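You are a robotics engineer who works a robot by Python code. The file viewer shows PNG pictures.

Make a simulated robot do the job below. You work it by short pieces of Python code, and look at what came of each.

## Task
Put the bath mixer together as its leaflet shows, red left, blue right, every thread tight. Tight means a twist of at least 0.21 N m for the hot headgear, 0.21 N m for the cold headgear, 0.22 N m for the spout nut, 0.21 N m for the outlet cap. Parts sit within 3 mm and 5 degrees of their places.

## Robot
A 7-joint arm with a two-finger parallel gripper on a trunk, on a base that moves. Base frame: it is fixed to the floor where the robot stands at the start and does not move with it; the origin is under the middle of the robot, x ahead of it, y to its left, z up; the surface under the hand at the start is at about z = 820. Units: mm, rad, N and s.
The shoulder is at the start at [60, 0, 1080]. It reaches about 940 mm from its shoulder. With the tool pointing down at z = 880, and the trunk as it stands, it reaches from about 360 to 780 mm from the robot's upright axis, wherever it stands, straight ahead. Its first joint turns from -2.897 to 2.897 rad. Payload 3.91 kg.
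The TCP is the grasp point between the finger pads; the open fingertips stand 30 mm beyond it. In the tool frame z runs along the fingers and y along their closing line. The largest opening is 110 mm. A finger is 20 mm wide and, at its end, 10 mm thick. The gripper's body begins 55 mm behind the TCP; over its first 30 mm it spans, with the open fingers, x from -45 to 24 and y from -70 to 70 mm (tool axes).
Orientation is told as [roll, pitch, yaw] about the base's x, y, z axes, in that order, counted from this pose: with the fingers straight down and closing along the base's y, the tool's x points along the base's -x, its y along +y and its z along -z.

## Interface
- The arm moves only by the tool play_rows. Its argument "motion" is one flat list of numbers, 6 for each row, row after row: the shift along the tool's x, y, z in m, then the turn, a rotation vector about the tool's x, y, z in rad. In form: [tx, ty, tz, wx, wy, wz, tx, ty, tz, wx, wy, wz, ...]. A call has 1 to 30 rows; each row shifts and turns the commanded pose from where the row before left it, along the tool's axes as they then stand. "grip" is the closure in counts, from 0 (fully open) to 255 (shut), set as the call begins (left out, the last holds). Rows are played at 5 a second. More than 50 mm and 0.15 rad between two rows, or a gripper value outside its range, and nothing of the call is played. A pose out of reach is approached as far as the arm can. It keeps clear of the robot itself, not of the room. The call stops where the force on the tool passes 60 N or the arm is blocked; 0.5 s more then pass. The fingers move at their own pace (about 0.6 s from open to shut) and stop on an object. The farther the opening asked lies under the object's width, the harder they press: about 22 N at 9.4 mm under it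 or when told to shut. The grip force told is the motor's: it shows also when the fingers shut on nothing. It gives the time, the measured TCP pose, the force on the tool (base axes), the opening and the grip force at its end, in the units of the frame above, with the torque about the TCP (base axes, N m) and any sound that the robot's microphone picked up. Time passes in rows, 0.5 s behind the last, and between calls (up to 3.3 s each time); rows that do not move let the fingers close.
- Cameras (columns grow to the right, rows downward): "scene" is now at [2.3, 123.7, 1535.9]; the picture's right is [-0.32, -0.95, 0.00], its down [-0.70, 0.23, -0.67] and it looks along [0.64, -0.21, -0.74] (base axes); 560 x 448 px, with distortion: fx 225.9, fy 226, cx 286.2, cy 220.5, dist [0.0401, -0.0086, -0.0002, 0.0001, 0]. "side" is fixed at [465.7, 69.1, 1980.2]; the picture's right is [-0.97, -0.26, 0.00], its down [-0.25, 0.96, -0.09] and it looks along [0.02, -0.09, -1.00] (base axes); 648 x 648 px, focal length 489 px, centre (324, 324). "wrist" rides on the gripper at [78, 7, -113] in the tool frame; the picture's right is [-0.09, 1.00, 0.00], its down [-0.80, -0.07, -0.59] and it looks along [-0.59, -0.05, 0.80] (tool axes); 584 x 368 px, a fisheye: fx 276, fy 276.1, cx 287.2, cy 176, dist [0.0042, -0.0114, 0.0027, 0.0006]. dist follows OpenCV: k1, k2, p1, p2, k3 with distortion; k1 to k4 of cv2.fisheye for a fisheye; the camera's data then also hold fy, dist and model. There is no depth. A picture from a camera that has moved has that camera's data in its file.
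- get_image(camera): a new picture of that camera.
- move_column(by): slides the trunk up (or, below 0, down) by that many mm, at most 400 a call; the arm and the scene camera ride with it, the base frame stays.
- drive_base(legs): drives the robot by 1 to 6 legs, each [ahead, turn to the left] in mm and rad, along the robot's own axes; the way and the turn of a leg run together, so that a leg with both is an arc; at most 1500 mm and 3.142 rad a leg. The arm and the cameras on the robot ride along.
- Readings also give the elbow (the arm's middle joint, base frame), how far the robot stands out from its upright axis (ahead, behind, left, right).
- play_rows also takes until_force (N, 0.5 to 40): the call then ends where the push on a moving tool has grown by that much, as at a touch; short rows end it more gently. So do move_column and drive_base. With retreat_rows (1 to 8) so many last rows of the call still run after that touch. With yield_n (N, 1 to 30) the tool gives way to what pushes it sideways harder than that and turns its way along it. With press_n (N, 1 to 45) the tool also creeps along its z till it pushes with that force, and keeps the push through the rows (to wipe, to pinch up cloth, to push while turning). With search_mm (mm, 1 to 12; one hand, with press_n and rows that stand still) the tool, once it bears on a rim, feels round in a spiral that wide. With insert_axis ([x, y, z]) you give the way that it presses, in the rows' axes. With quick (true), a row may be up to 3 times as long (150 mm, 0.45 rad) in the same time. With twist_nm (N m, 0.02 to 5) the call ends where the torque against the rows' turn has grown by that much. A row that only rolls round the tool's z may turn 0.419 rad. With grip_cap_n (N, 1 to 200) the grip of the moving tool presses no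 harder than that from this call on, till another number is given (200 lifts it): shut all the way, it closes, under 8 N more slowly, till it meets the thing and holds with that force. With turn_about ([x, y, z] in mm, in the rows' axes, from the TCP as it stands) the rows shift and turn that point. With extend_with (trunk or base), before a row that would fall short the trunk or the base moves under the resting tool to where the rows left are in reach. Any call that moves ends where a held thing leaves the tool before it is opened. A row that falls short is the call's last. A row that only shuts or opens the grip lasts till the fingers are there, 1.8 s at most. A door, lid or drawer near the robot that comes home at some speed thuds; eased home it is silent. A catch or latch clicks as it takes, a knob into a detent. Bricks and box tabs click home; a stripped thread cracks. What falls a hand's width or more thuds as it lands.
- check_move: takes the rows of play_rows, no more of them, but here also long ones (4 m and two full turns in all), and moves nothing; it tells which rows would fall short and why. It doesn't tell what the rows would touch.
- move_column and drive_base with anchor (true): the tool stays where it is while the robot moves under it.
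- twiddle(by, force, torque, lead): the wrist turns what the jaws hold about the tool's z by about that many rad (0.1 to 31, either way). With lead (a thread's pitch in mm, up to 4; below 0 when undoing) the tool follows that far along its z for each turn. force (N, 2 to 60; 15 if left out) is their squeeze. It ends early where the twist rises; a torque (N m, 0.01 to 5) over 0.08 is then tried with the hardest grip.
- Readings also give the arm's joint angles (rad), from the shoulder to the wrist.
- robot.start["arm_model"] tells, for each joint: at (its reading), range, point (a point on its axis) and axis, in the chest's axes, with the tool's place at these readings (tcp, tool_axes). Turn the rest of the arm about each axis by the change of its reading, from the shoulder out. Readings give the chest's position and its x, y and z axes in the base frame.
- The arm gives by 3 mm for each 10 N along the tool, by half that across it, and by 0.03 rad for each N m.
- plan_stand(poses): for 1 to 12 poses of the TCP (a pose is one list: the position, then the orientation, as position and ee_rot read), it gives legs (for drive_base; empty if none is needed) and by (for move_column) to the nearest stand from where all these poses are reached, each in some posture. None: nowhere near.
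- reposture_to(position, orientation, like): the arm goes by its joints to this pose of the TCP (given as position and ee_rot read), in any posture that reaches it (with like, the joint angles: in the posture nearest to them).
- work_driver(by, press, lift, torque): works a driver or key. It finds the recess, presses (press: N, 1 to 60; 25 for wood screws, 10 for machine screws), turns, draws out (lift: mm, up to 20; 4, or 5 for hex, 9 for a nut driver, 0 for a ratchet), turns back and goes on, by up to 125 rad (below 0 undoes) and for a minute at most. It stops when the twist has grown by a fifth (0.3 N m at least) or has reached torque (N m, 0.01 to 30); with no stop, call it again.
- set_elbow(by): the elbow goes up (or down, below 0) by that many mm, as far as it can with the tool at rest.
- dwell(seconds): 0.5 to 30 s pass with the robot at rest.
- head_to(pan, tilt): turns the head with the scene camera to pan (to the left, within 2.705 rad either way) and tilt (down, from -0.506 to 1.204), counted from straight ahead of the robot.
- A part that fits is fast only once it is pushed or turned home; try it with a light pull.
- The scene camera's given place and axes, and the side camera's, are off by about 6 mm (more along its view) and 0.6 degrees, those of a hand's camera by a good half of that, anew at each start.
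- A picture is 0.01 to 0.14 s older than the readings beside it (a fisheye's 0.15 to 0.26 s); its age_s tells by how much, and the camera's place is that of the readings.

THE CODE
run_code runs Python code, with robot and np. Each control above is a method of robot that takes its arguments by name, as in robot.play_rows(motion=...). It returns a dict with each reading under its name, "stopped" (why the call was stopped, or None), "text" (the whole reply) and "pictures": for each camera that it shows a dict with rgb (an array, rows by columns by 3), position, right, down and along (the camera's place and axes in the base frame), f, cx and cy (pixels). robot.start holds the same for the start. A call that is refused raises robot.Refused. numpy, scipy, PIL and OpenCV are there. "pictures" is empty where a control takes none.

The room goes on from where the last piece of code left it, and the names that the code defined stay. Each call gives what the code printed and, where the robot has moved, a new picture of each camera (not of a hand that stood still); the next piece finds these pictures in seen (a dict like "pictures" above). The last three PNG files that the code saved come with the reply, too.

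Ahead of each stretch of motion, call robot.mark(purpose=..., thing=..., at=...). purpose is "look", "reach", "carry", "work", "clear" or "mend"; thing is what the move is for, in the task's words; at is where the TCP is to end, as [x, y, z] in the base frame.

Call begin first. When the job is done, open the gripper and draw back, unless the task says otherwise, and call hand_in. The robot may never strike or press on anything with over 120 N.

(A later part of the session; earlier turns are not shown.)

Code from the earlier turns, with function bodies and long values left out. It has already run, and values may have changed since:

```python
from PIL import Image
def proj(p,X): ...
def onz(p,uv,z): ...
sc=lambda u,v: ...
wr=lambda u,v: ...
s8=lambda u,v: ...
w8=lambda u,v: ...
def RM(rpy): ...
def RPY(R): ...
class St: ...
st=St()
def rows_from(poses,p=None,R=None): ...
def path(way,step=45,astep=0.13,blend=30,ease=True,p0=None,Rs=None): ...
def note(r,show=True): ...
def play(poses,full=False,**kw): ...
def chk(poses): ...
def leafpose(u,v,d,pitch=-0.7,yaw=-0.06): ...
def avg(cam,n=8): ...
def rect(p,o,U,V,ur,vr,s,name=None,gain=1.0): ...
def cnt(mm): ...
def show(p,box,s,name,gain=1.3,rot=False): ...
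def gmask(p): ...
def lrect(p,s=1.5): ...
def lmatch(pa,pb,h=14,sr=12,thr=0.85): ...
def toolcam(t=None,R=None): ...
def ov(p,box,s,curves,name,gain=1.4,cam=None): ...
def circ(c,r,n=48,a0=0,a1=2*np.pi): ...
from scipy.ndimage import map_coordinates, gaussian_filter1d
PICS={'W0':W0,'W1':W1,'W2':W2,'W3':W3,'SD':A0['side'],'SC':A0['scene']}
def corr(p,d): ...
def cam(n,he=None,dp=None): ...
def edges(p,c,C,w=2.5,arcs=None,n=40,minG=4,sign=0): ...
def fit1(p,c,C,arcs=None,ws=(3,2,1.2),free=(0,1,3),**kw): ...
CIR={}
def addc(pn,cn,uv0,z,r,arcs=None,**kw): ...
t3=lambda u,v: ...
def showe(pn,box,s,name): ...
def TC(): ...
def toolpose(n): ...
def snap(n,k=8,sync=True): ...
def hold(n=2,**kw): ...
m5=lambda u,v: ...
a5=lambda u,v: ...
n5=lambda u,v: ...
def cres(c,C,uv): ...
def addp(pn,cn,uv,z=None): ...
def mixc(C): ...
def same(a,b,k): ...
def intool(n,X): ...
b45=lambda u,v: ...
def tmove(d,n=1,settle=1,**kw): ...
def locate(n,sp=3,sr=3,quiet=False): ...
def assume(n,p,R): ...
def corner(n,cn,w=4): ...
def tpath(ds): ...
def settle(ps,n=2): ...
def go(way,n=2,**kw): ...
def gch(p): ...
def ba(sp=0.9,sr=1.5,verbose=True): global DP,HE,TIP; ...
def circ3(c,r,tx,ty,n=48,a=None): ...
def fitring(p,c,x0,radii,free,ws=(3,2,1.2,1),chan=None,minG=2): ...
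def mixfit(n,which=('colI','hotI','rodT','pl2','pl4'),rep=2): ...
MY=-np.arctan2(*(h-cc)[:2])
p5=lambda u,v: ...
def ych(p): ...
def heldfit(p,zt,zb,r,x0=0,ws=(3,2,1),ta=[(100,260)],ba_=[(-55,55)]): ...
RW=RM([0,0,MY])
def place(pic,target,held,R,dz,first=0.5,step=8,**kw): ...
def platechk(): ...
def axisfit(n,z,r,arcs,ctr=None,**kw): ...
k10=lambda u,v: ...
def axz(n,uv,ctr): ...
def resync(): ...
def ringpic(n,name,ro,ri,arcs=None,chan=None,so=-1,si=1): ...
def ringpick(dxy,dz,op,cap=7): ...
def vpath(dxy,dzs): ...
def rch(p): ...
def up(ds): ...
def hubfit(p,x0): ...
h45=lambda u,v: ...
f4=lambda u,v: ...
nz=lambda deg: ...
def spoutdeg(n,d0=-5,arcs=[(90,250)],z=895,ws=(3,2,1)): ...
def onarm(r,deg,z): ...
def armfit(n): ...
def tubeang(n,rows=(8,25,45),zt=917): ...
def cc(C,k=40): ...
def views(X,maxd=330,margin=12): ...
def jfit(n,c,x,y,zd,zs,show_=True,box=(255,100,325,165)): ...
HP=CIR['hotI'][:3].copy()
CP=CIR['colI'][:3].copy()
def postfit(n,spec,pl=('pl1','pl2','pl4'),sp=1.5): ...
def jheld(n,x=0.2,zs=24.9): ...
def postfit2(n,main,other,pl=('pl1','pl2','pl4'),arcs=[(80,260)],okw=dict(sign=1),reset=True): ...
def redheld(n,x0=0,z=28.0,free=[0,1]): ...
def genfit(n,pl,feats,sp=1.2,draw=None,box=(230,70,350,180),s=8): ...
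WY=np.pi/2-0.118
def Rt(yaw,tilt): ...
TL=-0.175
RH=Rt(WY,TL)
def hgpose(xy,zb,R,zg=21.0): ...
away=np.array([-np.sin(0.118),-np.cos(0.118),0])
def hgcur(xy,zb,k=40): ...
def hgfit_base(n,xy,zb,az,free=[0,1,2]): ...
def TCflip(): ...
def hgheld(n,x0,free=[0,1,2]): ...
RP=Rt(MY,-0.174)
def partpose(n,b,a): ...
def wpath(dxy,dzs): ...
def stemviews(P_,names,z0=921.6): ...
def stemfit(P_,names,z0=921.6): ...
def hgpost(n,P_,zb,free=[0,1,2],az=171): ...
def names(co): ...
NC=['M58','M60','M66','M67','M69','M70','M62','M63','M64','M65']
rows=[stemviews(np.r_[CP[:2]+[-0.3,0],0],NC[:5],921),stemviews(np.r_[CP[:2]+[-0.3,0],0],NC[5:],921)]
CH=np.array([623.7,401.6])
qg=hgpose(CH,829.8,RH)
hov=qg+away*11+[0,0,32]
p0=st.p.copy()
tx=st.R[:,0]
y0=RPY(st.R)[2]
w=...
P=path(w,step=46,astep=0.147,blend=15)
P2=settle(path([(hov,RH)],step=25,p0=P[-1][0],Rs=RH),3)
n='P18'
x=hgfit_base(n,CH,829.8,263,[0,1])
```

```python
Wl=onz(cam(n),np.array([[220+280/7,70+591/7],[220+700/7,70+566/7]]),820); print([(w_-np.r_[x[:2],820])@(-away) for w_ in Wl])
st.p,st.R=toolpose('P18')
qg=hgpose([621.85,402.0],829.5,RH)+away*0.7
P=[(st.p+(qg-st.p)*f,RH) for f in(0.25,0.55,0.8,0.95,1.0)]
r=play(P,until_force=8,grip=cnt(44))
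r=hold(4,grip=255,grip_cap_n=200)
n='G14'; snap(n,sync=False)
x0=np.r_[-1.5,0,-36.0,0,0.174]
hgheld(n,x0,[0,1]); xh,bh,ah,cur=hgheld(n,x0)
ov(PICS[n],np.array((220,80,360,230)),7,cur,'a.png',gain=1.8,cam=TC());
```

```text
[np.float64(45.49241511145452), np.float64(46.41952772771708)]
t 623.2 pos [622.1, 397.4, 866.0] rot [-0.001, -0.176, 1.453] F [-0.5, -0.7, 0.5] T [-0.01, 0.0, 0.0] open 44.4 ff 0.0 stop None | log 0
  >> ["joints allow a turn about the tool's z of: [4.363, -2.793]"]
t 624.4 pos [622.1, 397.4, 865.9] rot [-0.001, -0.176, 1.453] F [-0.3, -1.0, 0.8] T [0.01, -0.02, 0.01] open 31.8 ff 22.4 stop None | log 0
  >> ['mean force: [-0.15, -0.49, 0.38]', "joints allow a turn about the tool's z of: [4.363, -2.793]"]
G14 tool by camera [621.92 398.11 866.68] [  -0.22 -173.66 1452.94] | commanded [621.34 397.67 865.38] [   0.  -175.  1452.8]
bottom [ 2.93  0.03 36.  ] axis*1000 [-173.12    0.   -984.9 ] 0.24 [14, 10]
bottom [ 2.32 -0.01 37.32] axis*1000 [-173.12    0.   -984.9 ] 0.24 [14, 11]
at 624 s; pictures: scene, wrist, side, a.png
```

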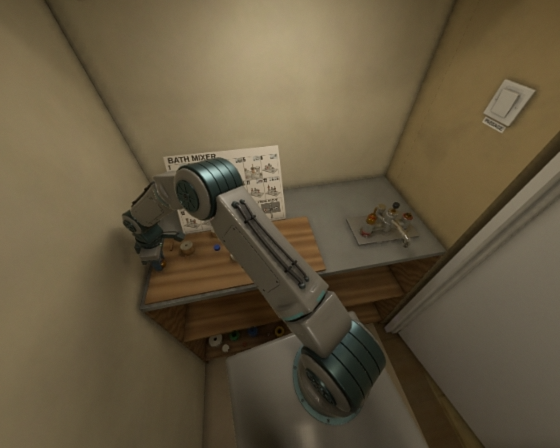

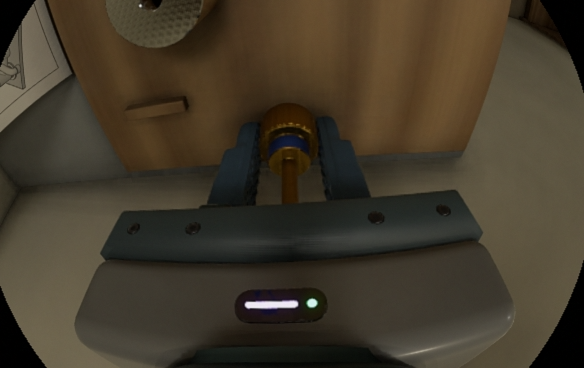

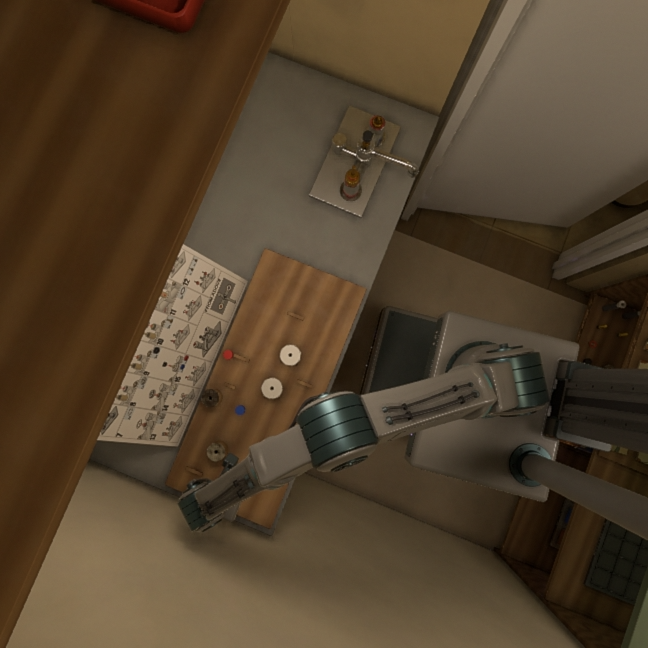

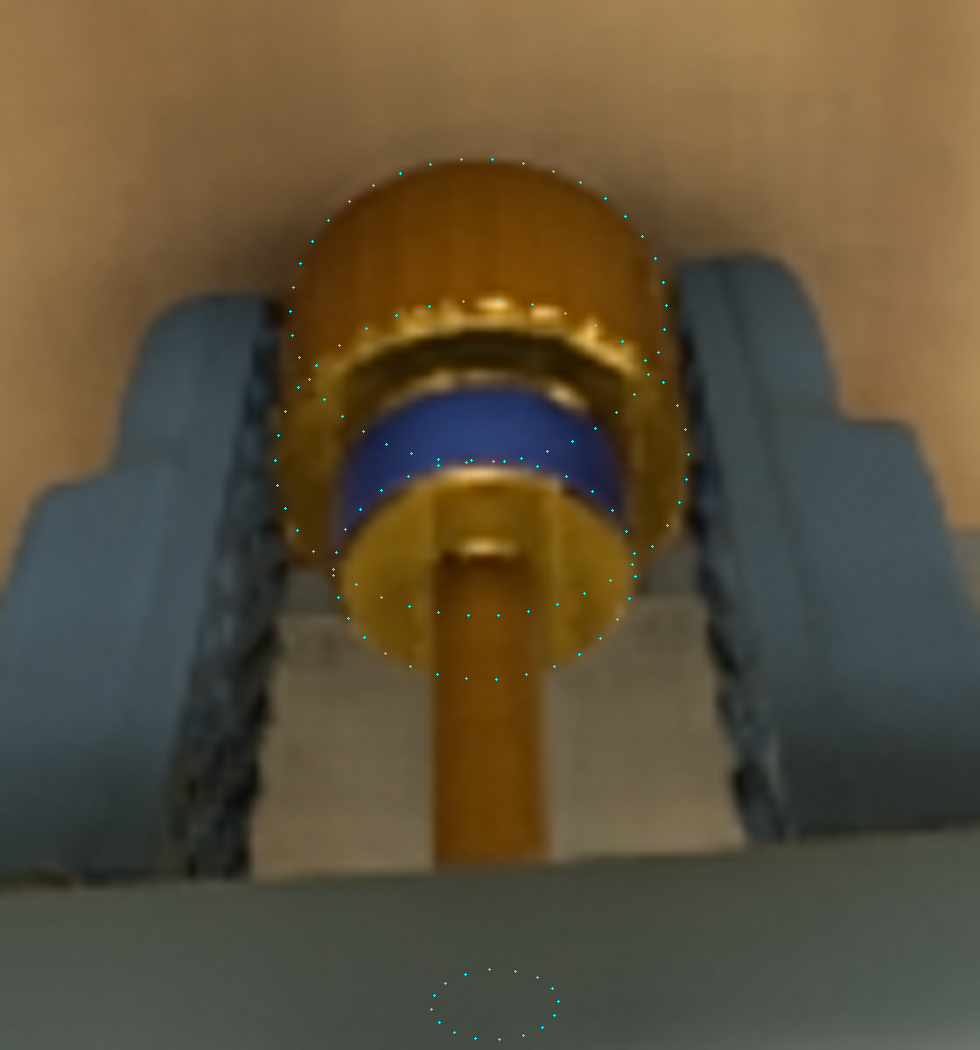

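```python
bh=np.array([2.55,0.0,36.8])
CJ=np.r_[CP[:2]+[-0.4,0],CP[2]]
tg=np.r_[CJ[:2],921+11]-RP@bh
robot.mark(purpose='carry',thing='cold headgear onto the cold post',at=list(np.r_[CP[:2],907.7]-RP@bh))
st.p,st.R=toolpose('G14'); p0=st.p.copy()
w=[(p0+away*6+[0,0,25],RH),(p0+away*60+[-10,0,95],RH),(np.r_[480,-250,1025],Rt(MY+0.05,-0.174)),(np.r_[455,-440,1030],RP),(tg+[-2,1,38],RP),(tg,RP)]
P=settle(path(w,step=45,astep=0.13,blend=15),3); print(len(P))
r=play(P)
n='M73'; snap(n,sync=False)
xh2,bh2,ah2,cur=hgheld(n,xh)
genfit(n,('pl1','pl3'),dict(knobT=dict(arcs=[(60,300)]),colW=dict(ch=rch,sign=-1,arcs=[(80,260)]),colI=dict(ch=ych,sign=1,arcs=[(125,215)])),draw=['colW','colI','colT','knobT']+[np.r_[HP[:2],902.6+dz,r_] for dz,r_ in((0,16.34),(20.15,16.34),(32.4,11.24),(70.55,3.9))],box=(240,50,540,220),s=4)
B,A=partpose(n,bh,ah); print(B,A*1000,B-CP)
```

```text
27
t 629.8 pos [485.3, -518.4, 965.5] rot [0.0, -0.17, -0.159] F [-0.4, -0.2, -1.8] T [0.02, 0.0, 0.0] open 31.8 ff 22.0 stop None | log 0
  >> ['mean force: [0.02, -0.13, -1.95]', "joints allow a turn about the tool's z of: [4.538, -2.793]"]
M73 tool by camera [ 485.97 -519.12  966.9 ] [   1.66 -166.8  -157.61] | commanded [ 485.9  -515.95  968.69] [  -0.   -174.   -155.66]
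bottom [ 2.44 -0.   37.1 ] axis*1000 [-173.12    0.   -984.9 ] 0.18 [13, 12]
  knobT [ 0.08 -0.04] 35 0.33
  colW [0.1  0.06] 22 0.37
  colI [-0.08  0.07] 15 0.13
M73 dp [-1.17 -1.13 -0.45 -3.23  2.98 -4.39] cost 32.5 tool [ 485.02 -519.68  966.69] [   0.25 -169.99 -152.23] cmd [ 485.9  -515.95  968.69] [  -0.   -174.   -155.66]
  corners [('pl1', array([-0.8,  0.2])), ('pl3', array([-0.9, -0.6]))]
[ 488.69 -520.24  929.99] [  3.93  -0.86 999.99] [-1.42 -3.69 22.37]
at 630 s; pictures: scene, wrist, side, a.png
```

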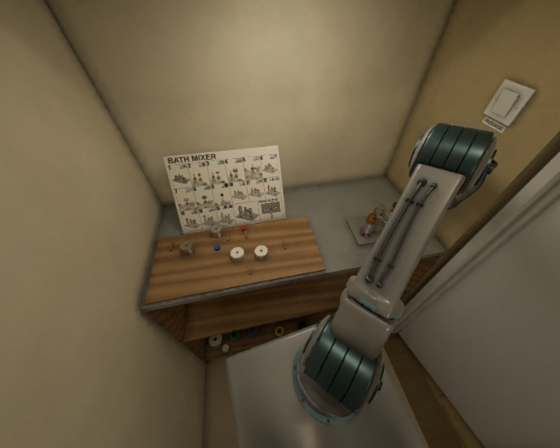

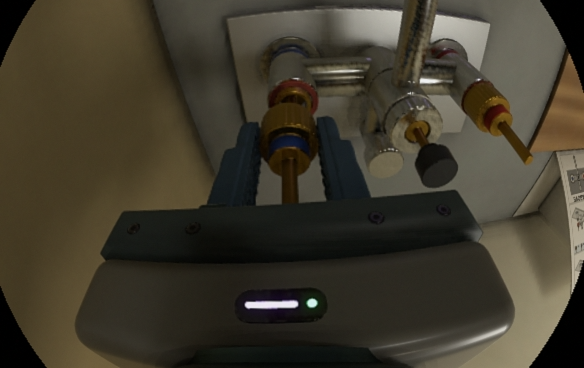

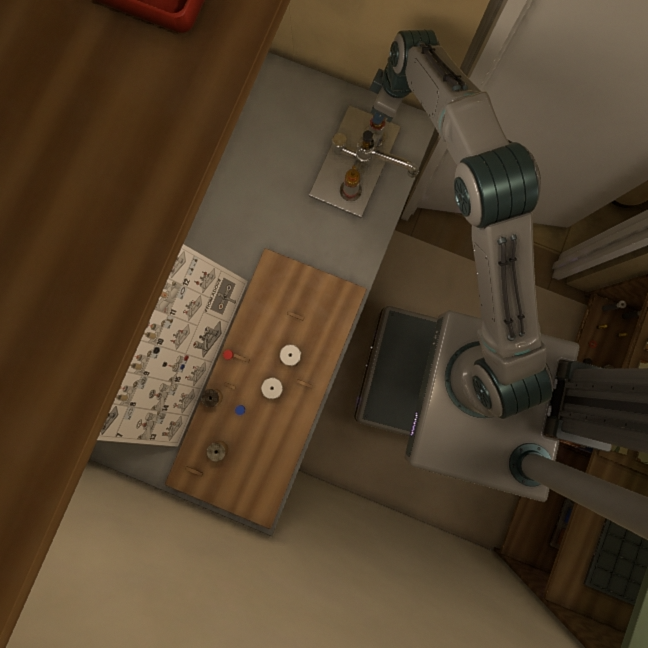

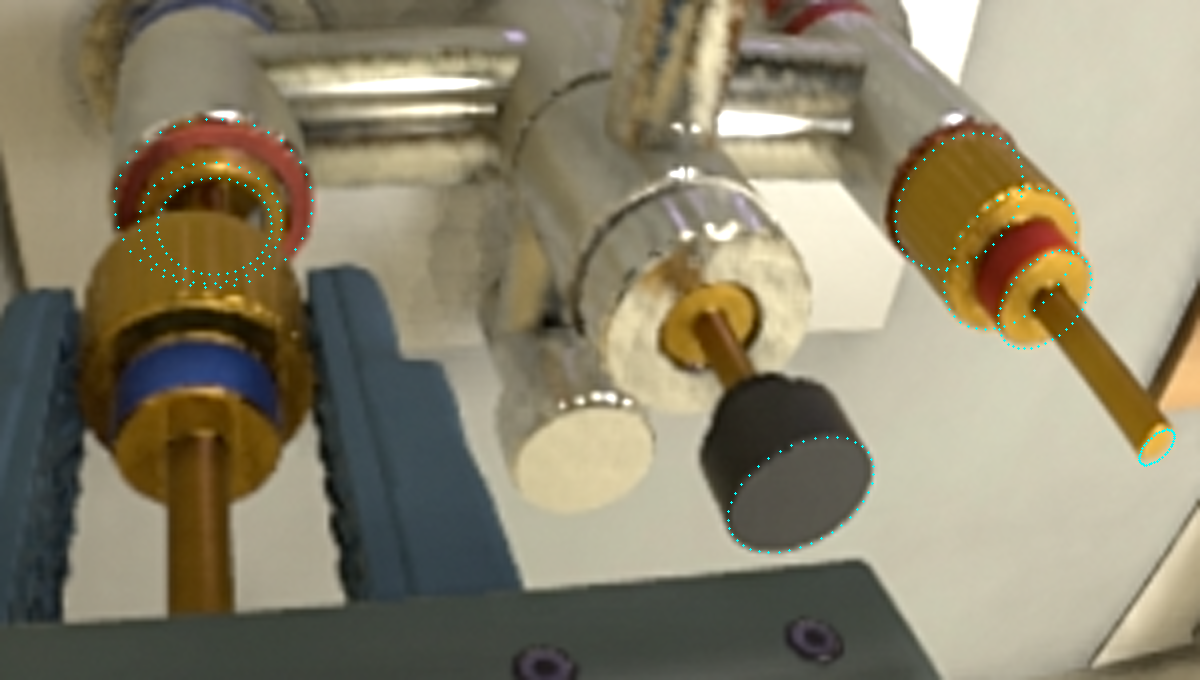

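```python
CIR['hspT']=np.r_[HP[:2],973.15,3.9]; CIR['cspT']=np.r_[CP[:2],973.15,3.9]
C,uv,m=fit1(PICS[n],cam(n),CIR['hspT'],ws=(2,1),free=(0,1)); print(C-CIR['hspT'],m)
bh=np.array([2.5,0.0,37.0])
r=place(n,CJ,bh,RP,8.0)
n='M74'; snap(n,sync=False)
FC=dict(knobT=dict(arcs=[(100,300)]),colW=dict(ch=rch,sign=-1,arcs=[(90,250)]),hspT=dict())
genfit(n,('pl1','pl3'),FC,draw=['colW','colI','colT','knobT','hspT'],box=(240,50,560,220),s=4)
B,A=partpose(n,bh,ah); print(B,A*1000,B-CP)
```

```text
[-1.35 -1.02  0.    0.  ] 0.1705817045272335
t 630.9 pos [487.5, -514.6, 953.8] rot [-0.002, -0.177, -0.158] F [0.2, -0.4, -1.0] T [-0.02, 0.03, 0.01] open 31.8 ff 21.9 stop None | log 0
  >> ['mean force: [0.34, -0.31, -1.75]', "joints allow a turn about the tool's z of: [4.538, -2.793]"]
M74 tool by camera [ 487.6  -514.72  953.38] [  -0.12 -175.71 -157.27] | commanded [ 485.82 -515.93  952.5 ] [  -0.   -174.   -155.66]
  knobT [0.38 0.  ] 19 0.27
  colW [-0.09  0.07] 22 0.21
  hspT [-0.42 -0.1 ] 53 0.25
M74 dp [-0.61 -1.33 -0.22 -6.27  8.04  2.3 ] cost 49.3 tool [ 487.29 -514.11  953.18] [   6.59 -182.66 -154.3 ] cmd [ 485.82 -515.93  952.5 ] [  -0.   -174.   -155.66]
  corners [('pl1', array([-0. ,  1.5])), ('pl3', array([ 1.1, -0.6]))]
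[ 491.54 -514.52  916.34] [ -9.55  -5.08 999.94] [1.42 2.02 8.72]
at 631 s; pictures: scene, wrist, side, a.png
```

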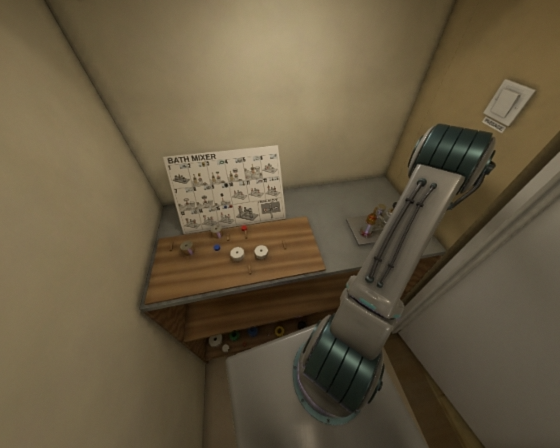

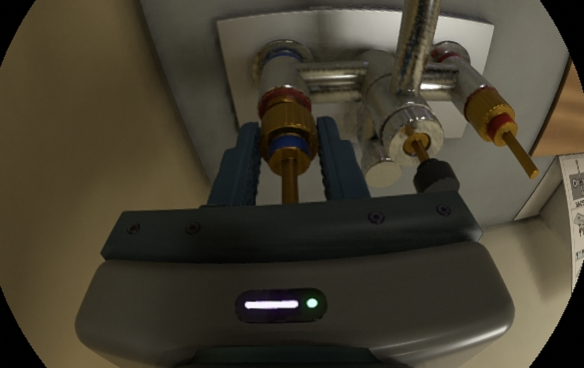

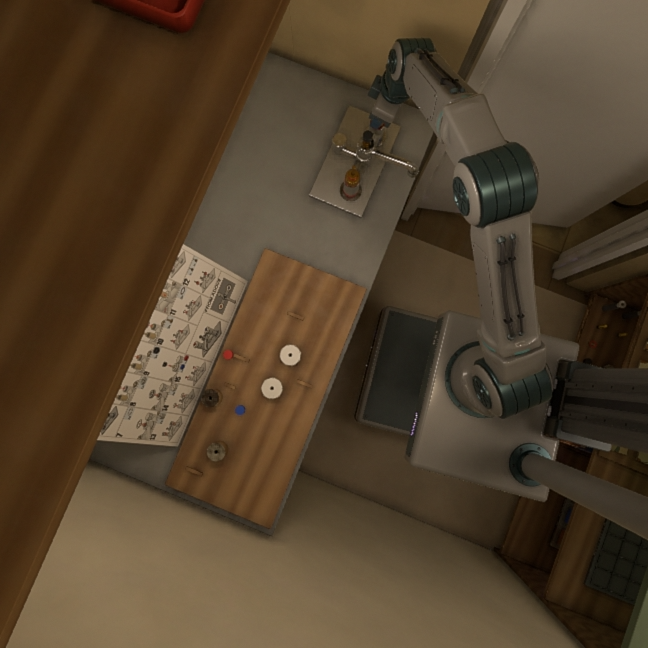

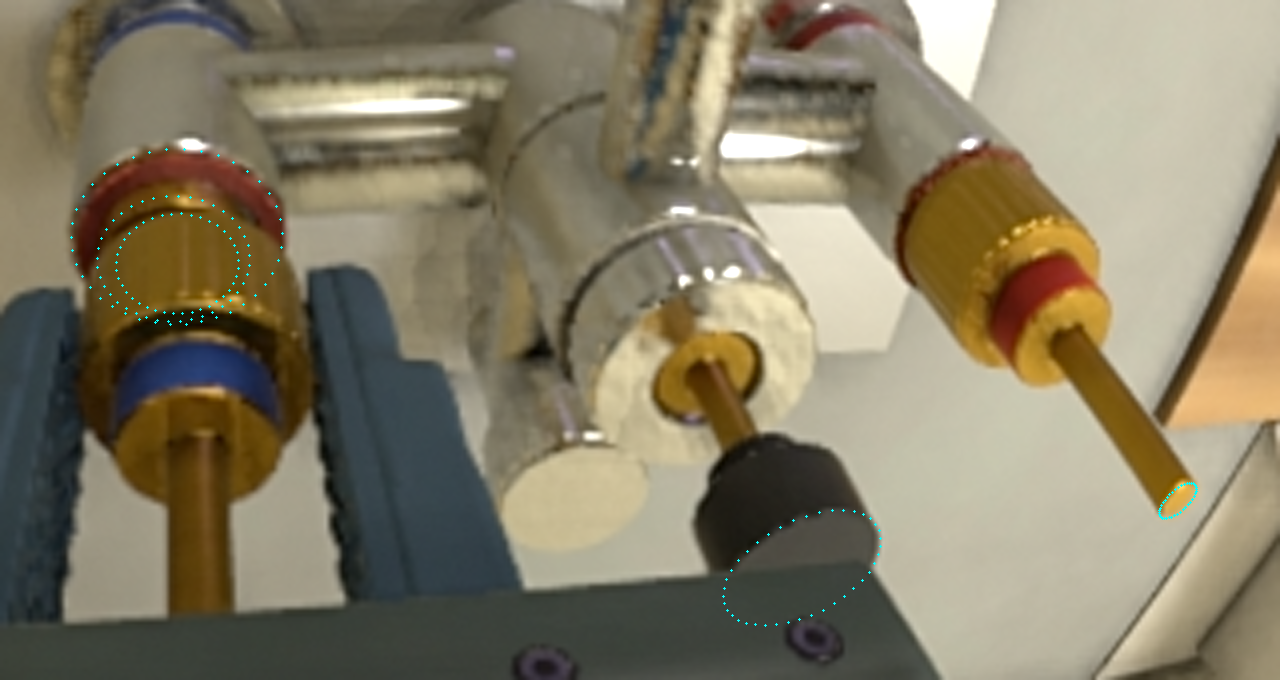

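```python
FC=dict(knobT=dict(arcs=[(100,300)]),colW=dict(ch=rch,sign=-1,arcs=[(90,250)]))
genfit(n,('pl1','pl3'),FC)
B,A=partpose(n,bh,ah); print(B,A*1000,B-CP)
dxy=(CJ-B)[:2]*0.85; print(dxy)
r=play(settle(wpath(dxy,[1.5]),3))
n='M75'; snap(n,sync=False)
genfit(n,('pl1','pl3'),FC,draw=['colW','colI','colT','knobT','hspT'],box=(240,50,560,220),s=4)
B,A=partpose(n,bh,ah); print(B,A*1000,B-CP)
```

```text
knobT [0.06 0.01] 19 0.24
  colW [-0.05  0.06] 22 0.18
M74 dp [ 0.6  -0.55  0.24 -1.22  3.08 -5.24] cost 17.7 tool [ 487.76 -513.73  952.95] [  -1.95 -176.86 -151.13] cmd [ 485.82 -515.93  952.5 ] [  -0.   -174.   -155.66]
  corners [('pl1', array([-1.4,  0.3])), ('pl3', array([ 0.2, -0.4]))]
[ 491.75 -514.41  916.09] [ -2.53   2.33 999.99] [1.64 2.14 8.46]
[-1.73 -1.82]
t 631.8 pos [485.8, -516.3, 952.8] rot [-0.002, -0.177, -0.158] F [0.1, 0.2, -1.3] T [0.01, 0.03, 0.02] open 31.8 ff 22.1 stop None | log 0
  >> ['mean force: [0.12, 0.07, -1.27]', "joints allow a turn about the tool's z of: [4.538, -2.793]"]
M75 tool by camera [ 485.86 -516.24  953.15] [  -0.22 -176.35 -157.25] | commanded [ 484.08 -517.75  951.  ] [  -0.   -174.   -155.66]
  knobT [ 0.06 -0.05] 21 0.28
  colW [-0.05  0.17] 20 0.36
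M75 dp [-0.37 -0.93  0.32 -3.38  3.6  -4.12] cost 31.2 tool [ 485.81 -516.12  952.58] [  -1.07 -179.74 -151.71] cmd [ 484.08 -517.75  951.  ] [  -0.   -174.   -155.66]
  corners [('pl1', array([-1.2,  0.3])), ('pl3', array([-0.9, -0.6]))]
[ 489.91 -516.79  915.73] [ -5.51   1.91 999.98] [-0.2  -0.24  8.1 ]
at 632 s; pictures: scene, wrist, side, a.png
```

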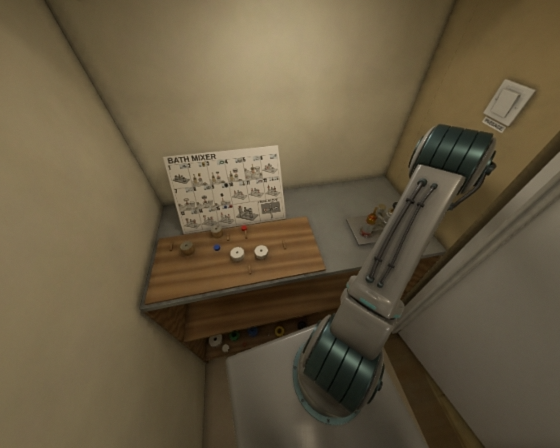

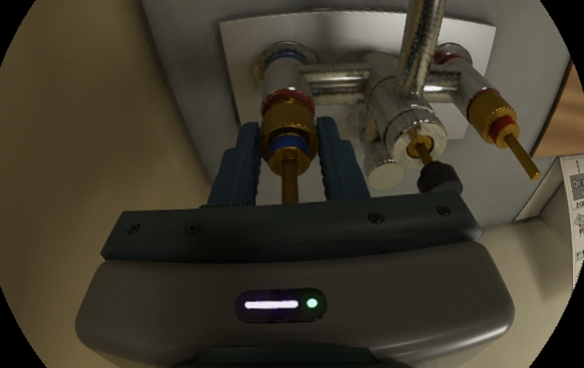

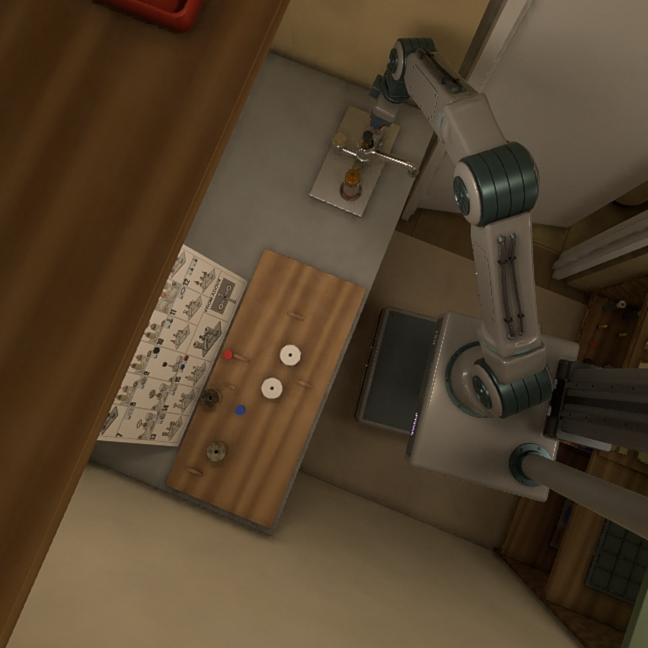

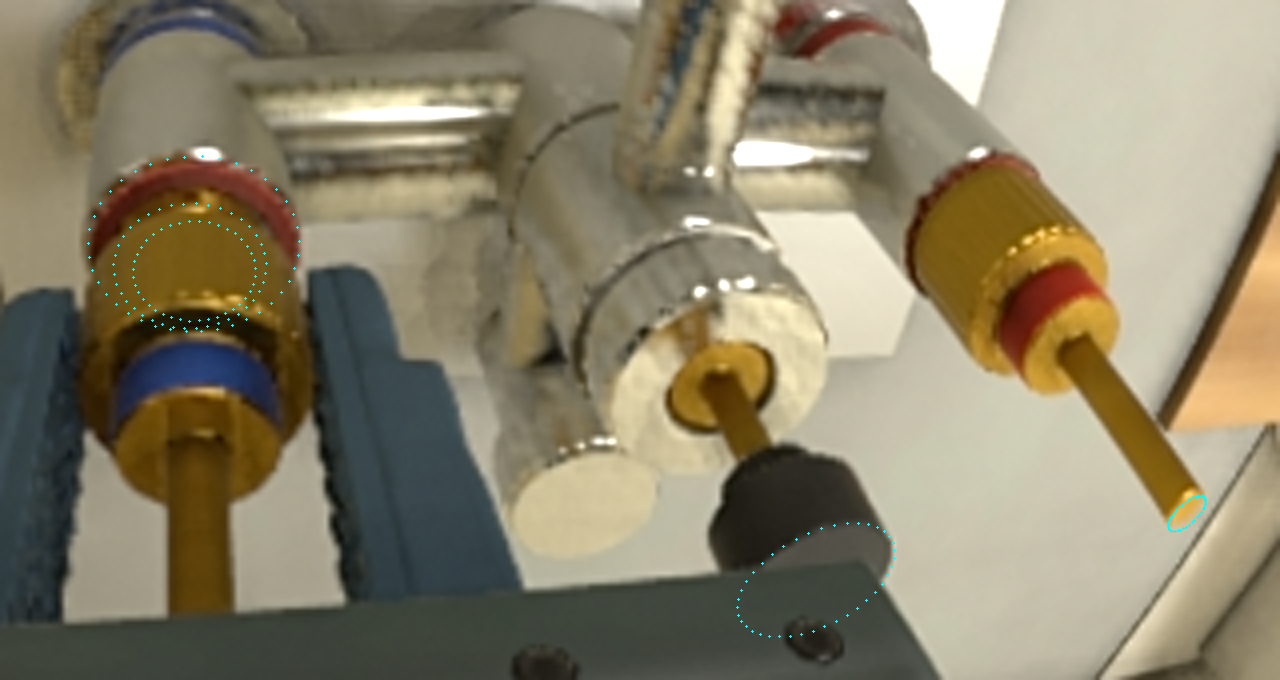

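```python
r=play(wpath((0,0.1),[1.0,1.2]+[1.4]*8),until_force=4)
n='M76'; snap(n,sync=False)
genfit(n,('pl1','pl3'),dict(colW=dict(ch=rch,sign=-1,arcs=[(110,230)])),draw=['colW','colI','colT','knobT','hspT'],box=(240,50,560,220),s=4)
B,A=partpose(n,bh,ah); print(B,A*1000,B-CP)
```

```text
t 633.8 pos [486.6, -515.3, 945.2] rot [-0.002, -0.177, -0.158] F [-1.3, 0.6, -2.7] T [-0.03, 0.02, -0.04] open 31.8 ff 22.5 stop stopped in row 7: the force on the tool changed by as much as was asked; the commanded pose now lies on the row's line, as far along as the tool got | log 0
  >> ["joints allow a turn about the tool's z of: [4.538, -2.793]", "stopped in row 7: the force on the tool changed by as much as was asked; the commanded pose now lies on the row's line, as far along as the tool got"]
M76 tool by camera [ 485.88 -514.36  944.88] [  -1.37 -175.57 -156.34] | commanded [ 486.6 -515.3  945.2] [  -2. -177. -158.]
  colW [ 0.06 -0.04] 14 0.23
M76 dp [-1.85  0.94 -0.21 -0.13  1.72 -0.89] cost 12.1 tool [ 485.98 -516.07  945.7 ] [  -0.84 -175.77 -154.57] cmd [ 486.6 -515.3  945.2] [  -2. -177. -158.]
  corners [('pl1', array([-0.5,  1.2])), ('pl3', array([-0.4, -0.7]))]
[ 489.94 -516.71  908.83] [  -1.62    1.09 1000.  ] [-0.17 -0.17  1.2 ]
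at 634 s; pictures: scene, wrist, side, a.png
```

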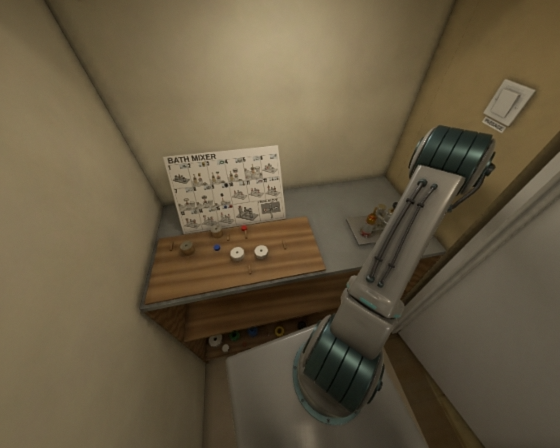

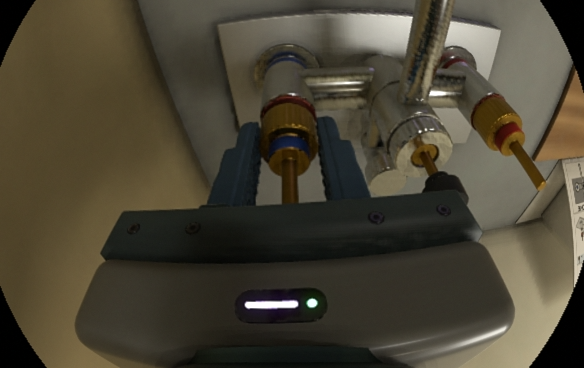

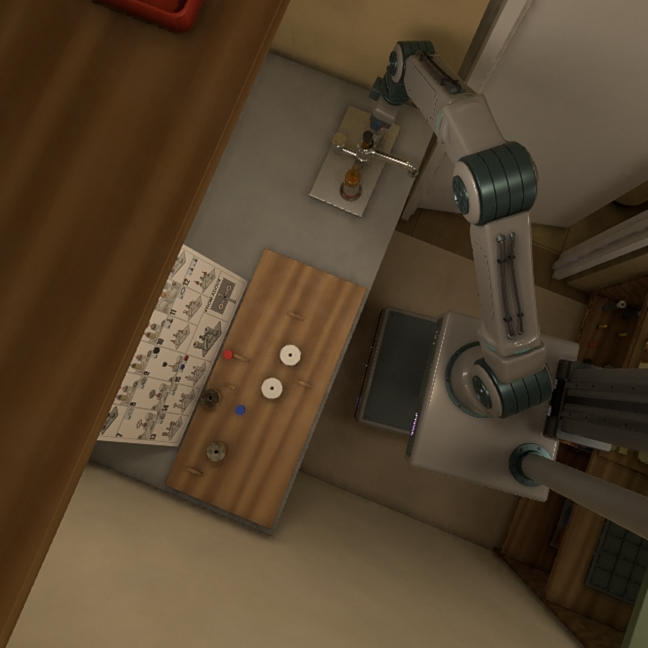

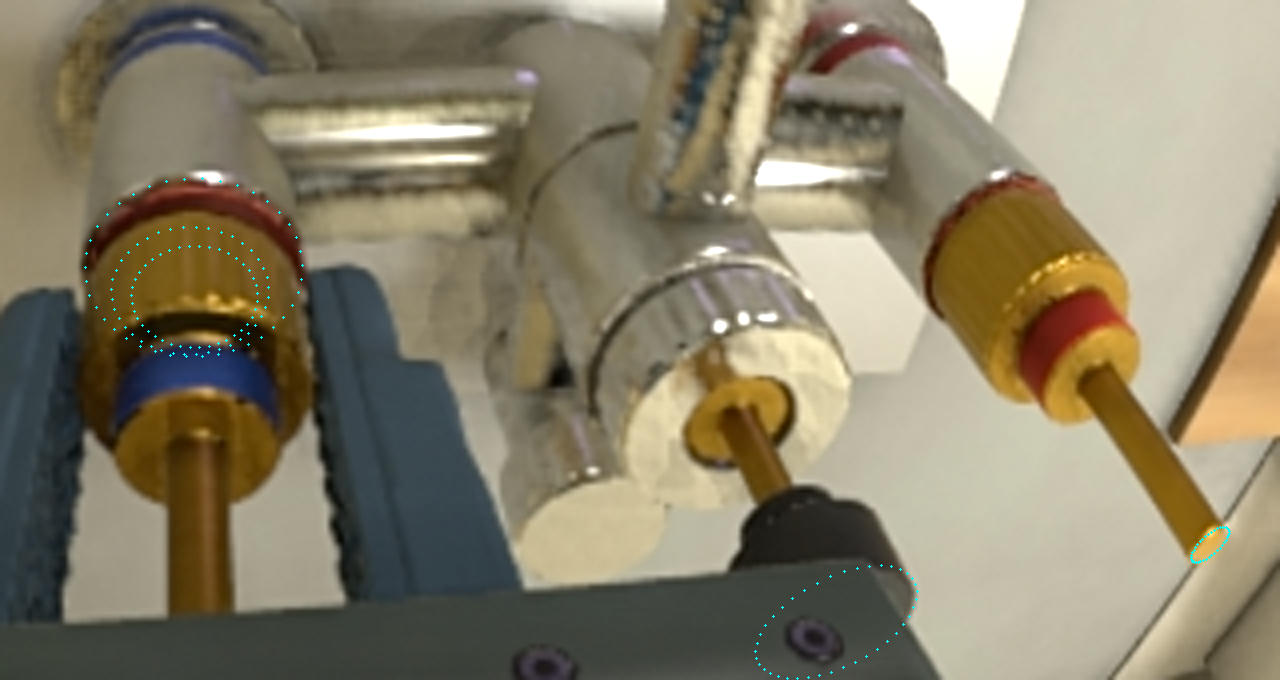

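```python
st.p,st.R=toolpose('M76')
tg=np.r_[CP[:2],944.0]
robot.mark(purpose='reach',thing='cold headgear: upright grip for screwing',at=list(tg))
P=[(st.p.copy(),st.R.copy())]+path([(tg,RW)],astep=0.06)
r=play(settle(P,3),grip=cnt(43))
n='M77'; snap(n,sync=False)
genfit(n,('pl1','pl3'),dict(colW=dict(ch=rch,sign=-1,arcs=[(110,230)])))
x=hgpost(n,CP,907.8,[0,1]); x=hgpost(n,CP,907.8)
print(intool(n,np.r_[CP[:2],920]),intool(n,np.r_[x[:2],920])); hgheld(n,np.r_[0,0,-36.0,0,0])
ov(PICS[n],np.array((220,60,360,210)),7,hgcur(x,x[2])+[cc(CIR['colW'])],'a.png',gain=1.8,cam=cam(n));
```

```text
t 635.8 pos [489.7, -513.7, 943.0] rot [0.001, 0.0, -0.16] F [0.0, -0.1, -0.3] T [0.0, -0.01, -0.02] open 42.8 ff 0.1 stop None | log 0
  >> ['mean force: [-0.19, -0.17, -0.09]', "joints allow a turn about the tool's z of: [4.363, -2.618]"]
M77 tool by camera [ 489.29 -514.44  943.94] [   2.83   -0.43 -157.39] | commanded [ 490.11 -516.54  944.  ] [   0.      0.   -155.66]
  colW [-0.01  0.03] 15 0.24
M77 dp [-1.37  0.31 -0.22 -0.02  0.91 -1.98] cost 11.7 tool [ 489.1  -515.69  944.3 ] [   2.38   -0.41 -155.26] cmd [ 490.11 -516.54  944.  ] [   0.      0.   -155.66]
  corners [('pl1', array([-0.2,  1.4])), ('pl3', array([-0.2, -0.6]))]
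headgear [ 0.53 -0.38] 907.8 [0. 0.] 0.15 [14, 11, 12]
headgear [ 0.26 -0.3 ] 908.3049640660763 [0. 0.] 0.22 [14, 11, 12]
[-1.12 -0.75 24.29] [-1.42 -1.01 24.29]
bottom [-1.7  -1.02 36.59] axis*1000 [    0.     0. -1000.] 0.13 [14, 11]
at 636 s; pictures: scene, wrist, side, a.png
```

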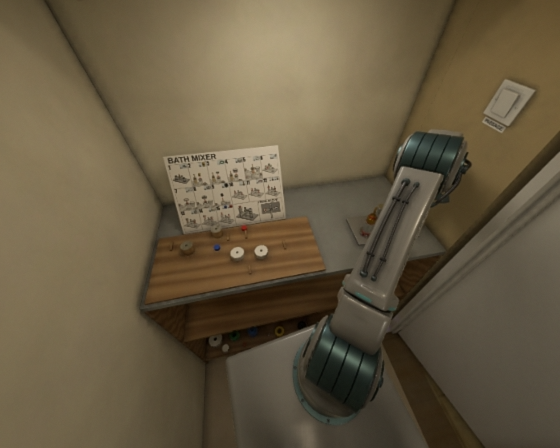

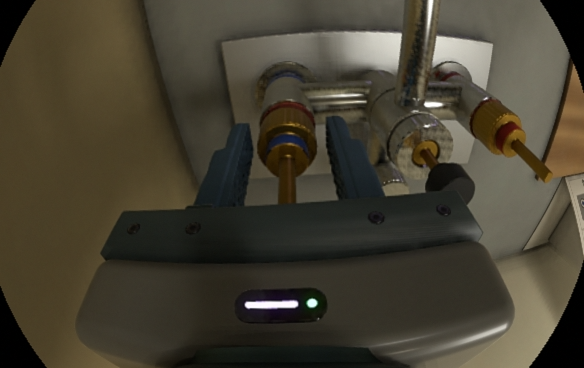

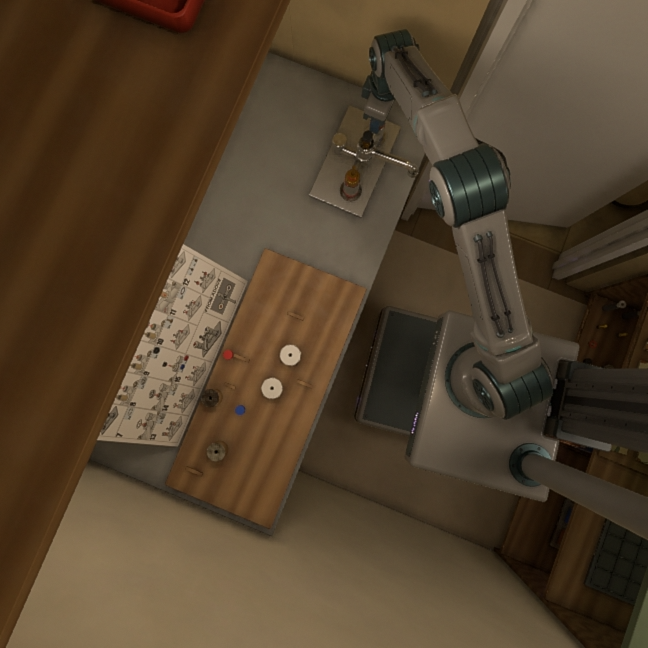

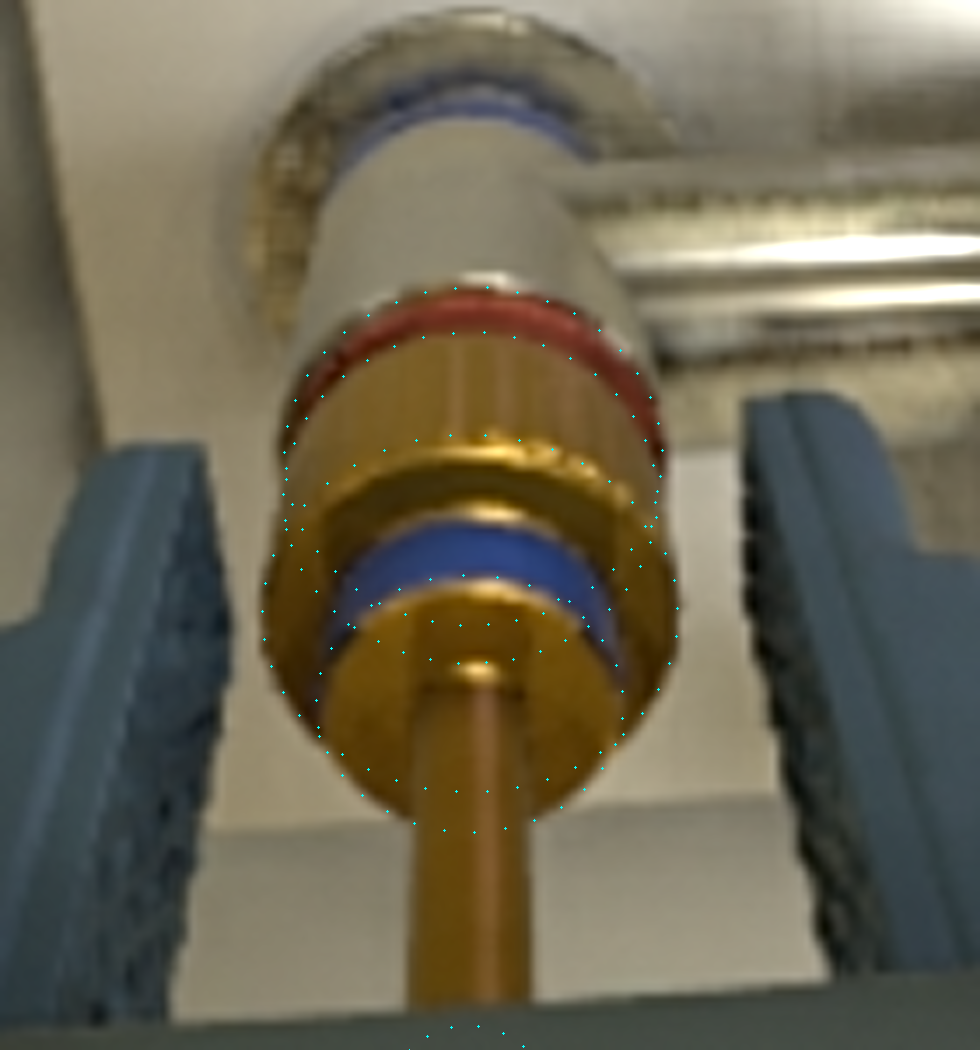

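```python
im=PICS['M77']['f32']; g=im[...,0]-im[...,2]
pts=[]
for v in(30,60,90,120,150):
    row=gaussian_filter1d(g[v-1:v+2,130:200].mean(0),1.2,order=1); pts.append((130+row.argmin(),v))
Wp=onz(cam('M77'),np.array(pts,float),820); print(pts); print(Wp)
d=Wp[-1]-Wp[0]; d/=np.linalg.norm(d); print(d,abs((CP-Wp[0])@np.array([-d[1],d[0],0])))
```

```text
[(np.int64(142), 30), (np.int64(157), 60), (np.int64(159), 90), (np.int64(167), 120), (np.int64(178), 150)]
[[ 396.8  -627.71  820.  ]
 [ 429.5  -624.4   820.  ]
 [ 457.65 -634.93  820.  ]
 [ 489.7  -640.78  820.  ]
 [ 525.42 -644.79  820.  ]]
[ 0.99 -0.13  0.  ] 122.48159904088786
at 636 s; pictures: none, as the robot has not moved
```

```python
robot.mark(purpose='work',thing='cold headgear: screw tight',at=list(np.r_[CP[:2],938.]))
r=play(tpath([[-1.15,-0.75,0.3]]))
r=robot.twiddle(by=31,force=18,torque=0.3,lead=1.5); print(r['text']); note(r,False); resync()
n='M78'; snap(n,sync=False)
show(PICS[n],(150,0,430,220),4,'a.png',1.5); hgheld(n,np.r_[0,0,-35.0,0,0]);
```

```text
t 636.3 pos [490.2, -516.9, 944.8] rot [0.0, 0.0, -0.16] F [0.7, -0.2, -0.3] T [-0.04, -0.02, 0.01] open 42.8 ff 0.0 stop None | log 0
  >> ["joints allow a turn about the tool's z of: [4.363, -2.618]"]
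time: 694.7
position: [491.1, -516.9, 938.2]
ee_rot: [-0.006, 0.003, 2.091]
ft_force: [-0.6, -0.2, 0.0]
mean force: [-0.24, -0.45, 0.0]
torque: [0.02, -0.01, 0.01]
opening: 50.3
finger_force: 0.1
joint angles: [0.524, 1.021, -0.829, 1.271, 0.761, 1.164, 2.789]
elbow: [405.9, -191.9, 1257.5]
trunk travel left (down, up): [-525.0, 85.0]
robot x, y, heading: [67.4, 1.3, -0.006]
stands out: [482.0, 250.0, 258.0, 613.0]
chest position: [69.6, 0.2, 1080.0]
chest axes: [[1.0, -0.0017, -0.0001], [0.0017, 1.0, 0.0001], [0.0001, -0.0001, 1.0]]
head pan, tilt: [-0.323, 0.833]
fingers rolled: 19.722
strokes: 7
M78 tool by camera [ 488.7  -515.32  938.66] [  -4.34    3.76 2091.11] | commanded [ 491.1 -516.9  938.2] [  -6.    3. 2091.]
bottom [-0.26  0.23 35.58] axis*1000 [    0.     0. -1000.] 0.15 [14, 12]
at 695 s; pictures: scene, wrist, side, a.png
```

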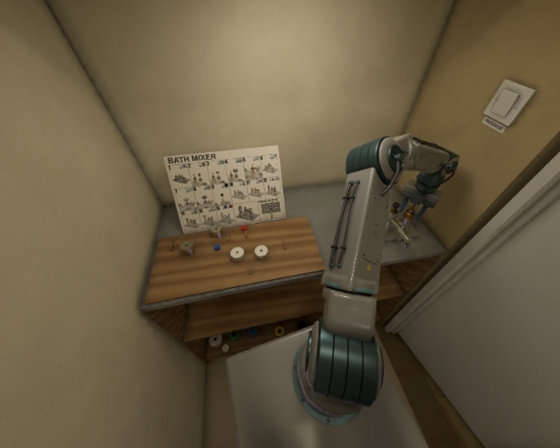

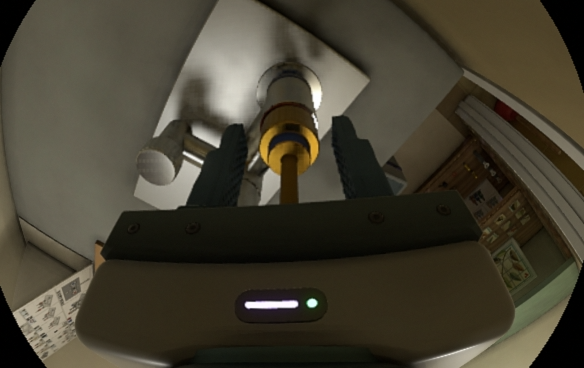

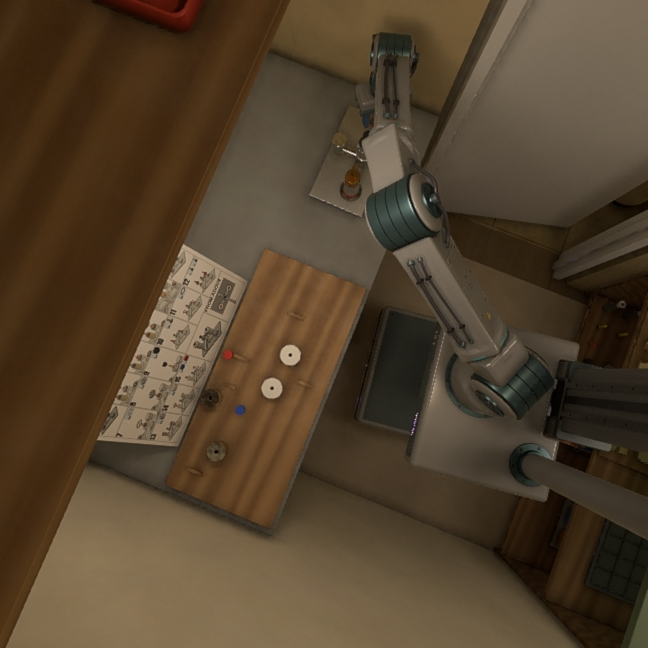

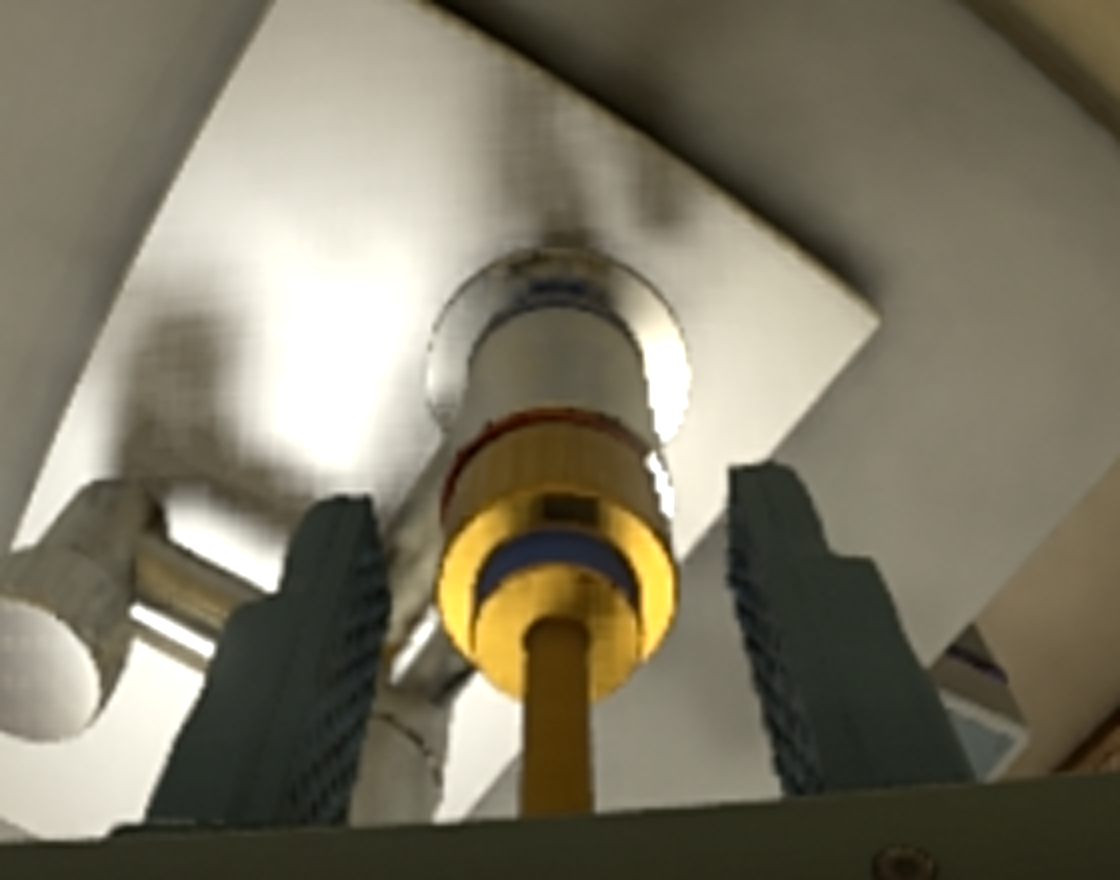

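```python
r=robot.twiddle(by=12,force=18,torque=0.3,lead=1.5); print(r['text']); note(r,False); resync()
n='M79'; snap(n,sync=False)
show(PICS[n],(150,0,430,220),4,'a.png',1.5); hgheld(n,np.r_[0,0,-34.5,0,0]); platechk()
```

```text
time: 752.2
position: [489.9, -516.3, 936.9]
ee_rot: [0.001, 0.009, -1.414]
ft_force: [0.4, -0.2, -0.2]
mean force: [-0.19, 0.25, -0.06]
torque: [-0.01, 0.02, 0.01]
opening: 49.2
finger_force: 0.1
joint angles: [0.817, 0.883, -0.253, 1.264, 0.232, 1.031, 0.309]
elbow: [339.6, -235.6, 1294.1]
trunk travel left (down, up): [-525.0, 85.0]
robot x, y, heading: [67.4, 1.3, -0.006]
stands out: [481.0, 250.0, 258.0, 573.0]
chest position: [69.6, 0.2, 1080.0]
chest axes: [[1.0, -0.0019, -0.0001], [0.0019, 1.0, 0.0001], [0.0001, -0.0001, 1.0]]
head pan, tilt: [-0.323, 0.833]
fingers rolled: 5.986
strokes: 8
stopped: the twist at the wrist rose to the torque asked for
M79 tool by camera [ 489.41 -518.41  936.97] [    1.13    10.69 -1410.47] | commanded [ 489.9 -516.3  936.9] [    1.     9. -1414.]
bottom [ 3.44  0.15 31.21] axis*1000 [    0.     0. -1000.] 0.26 [7, 11]
plate [array([308.08, 194.02], dtype=float32), array([360.8, 217.1], dtype=float32)] was 308.11 193.88 / 360.14 216.59
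at 752 s; pictures: scene, wrist, side, a.png
```

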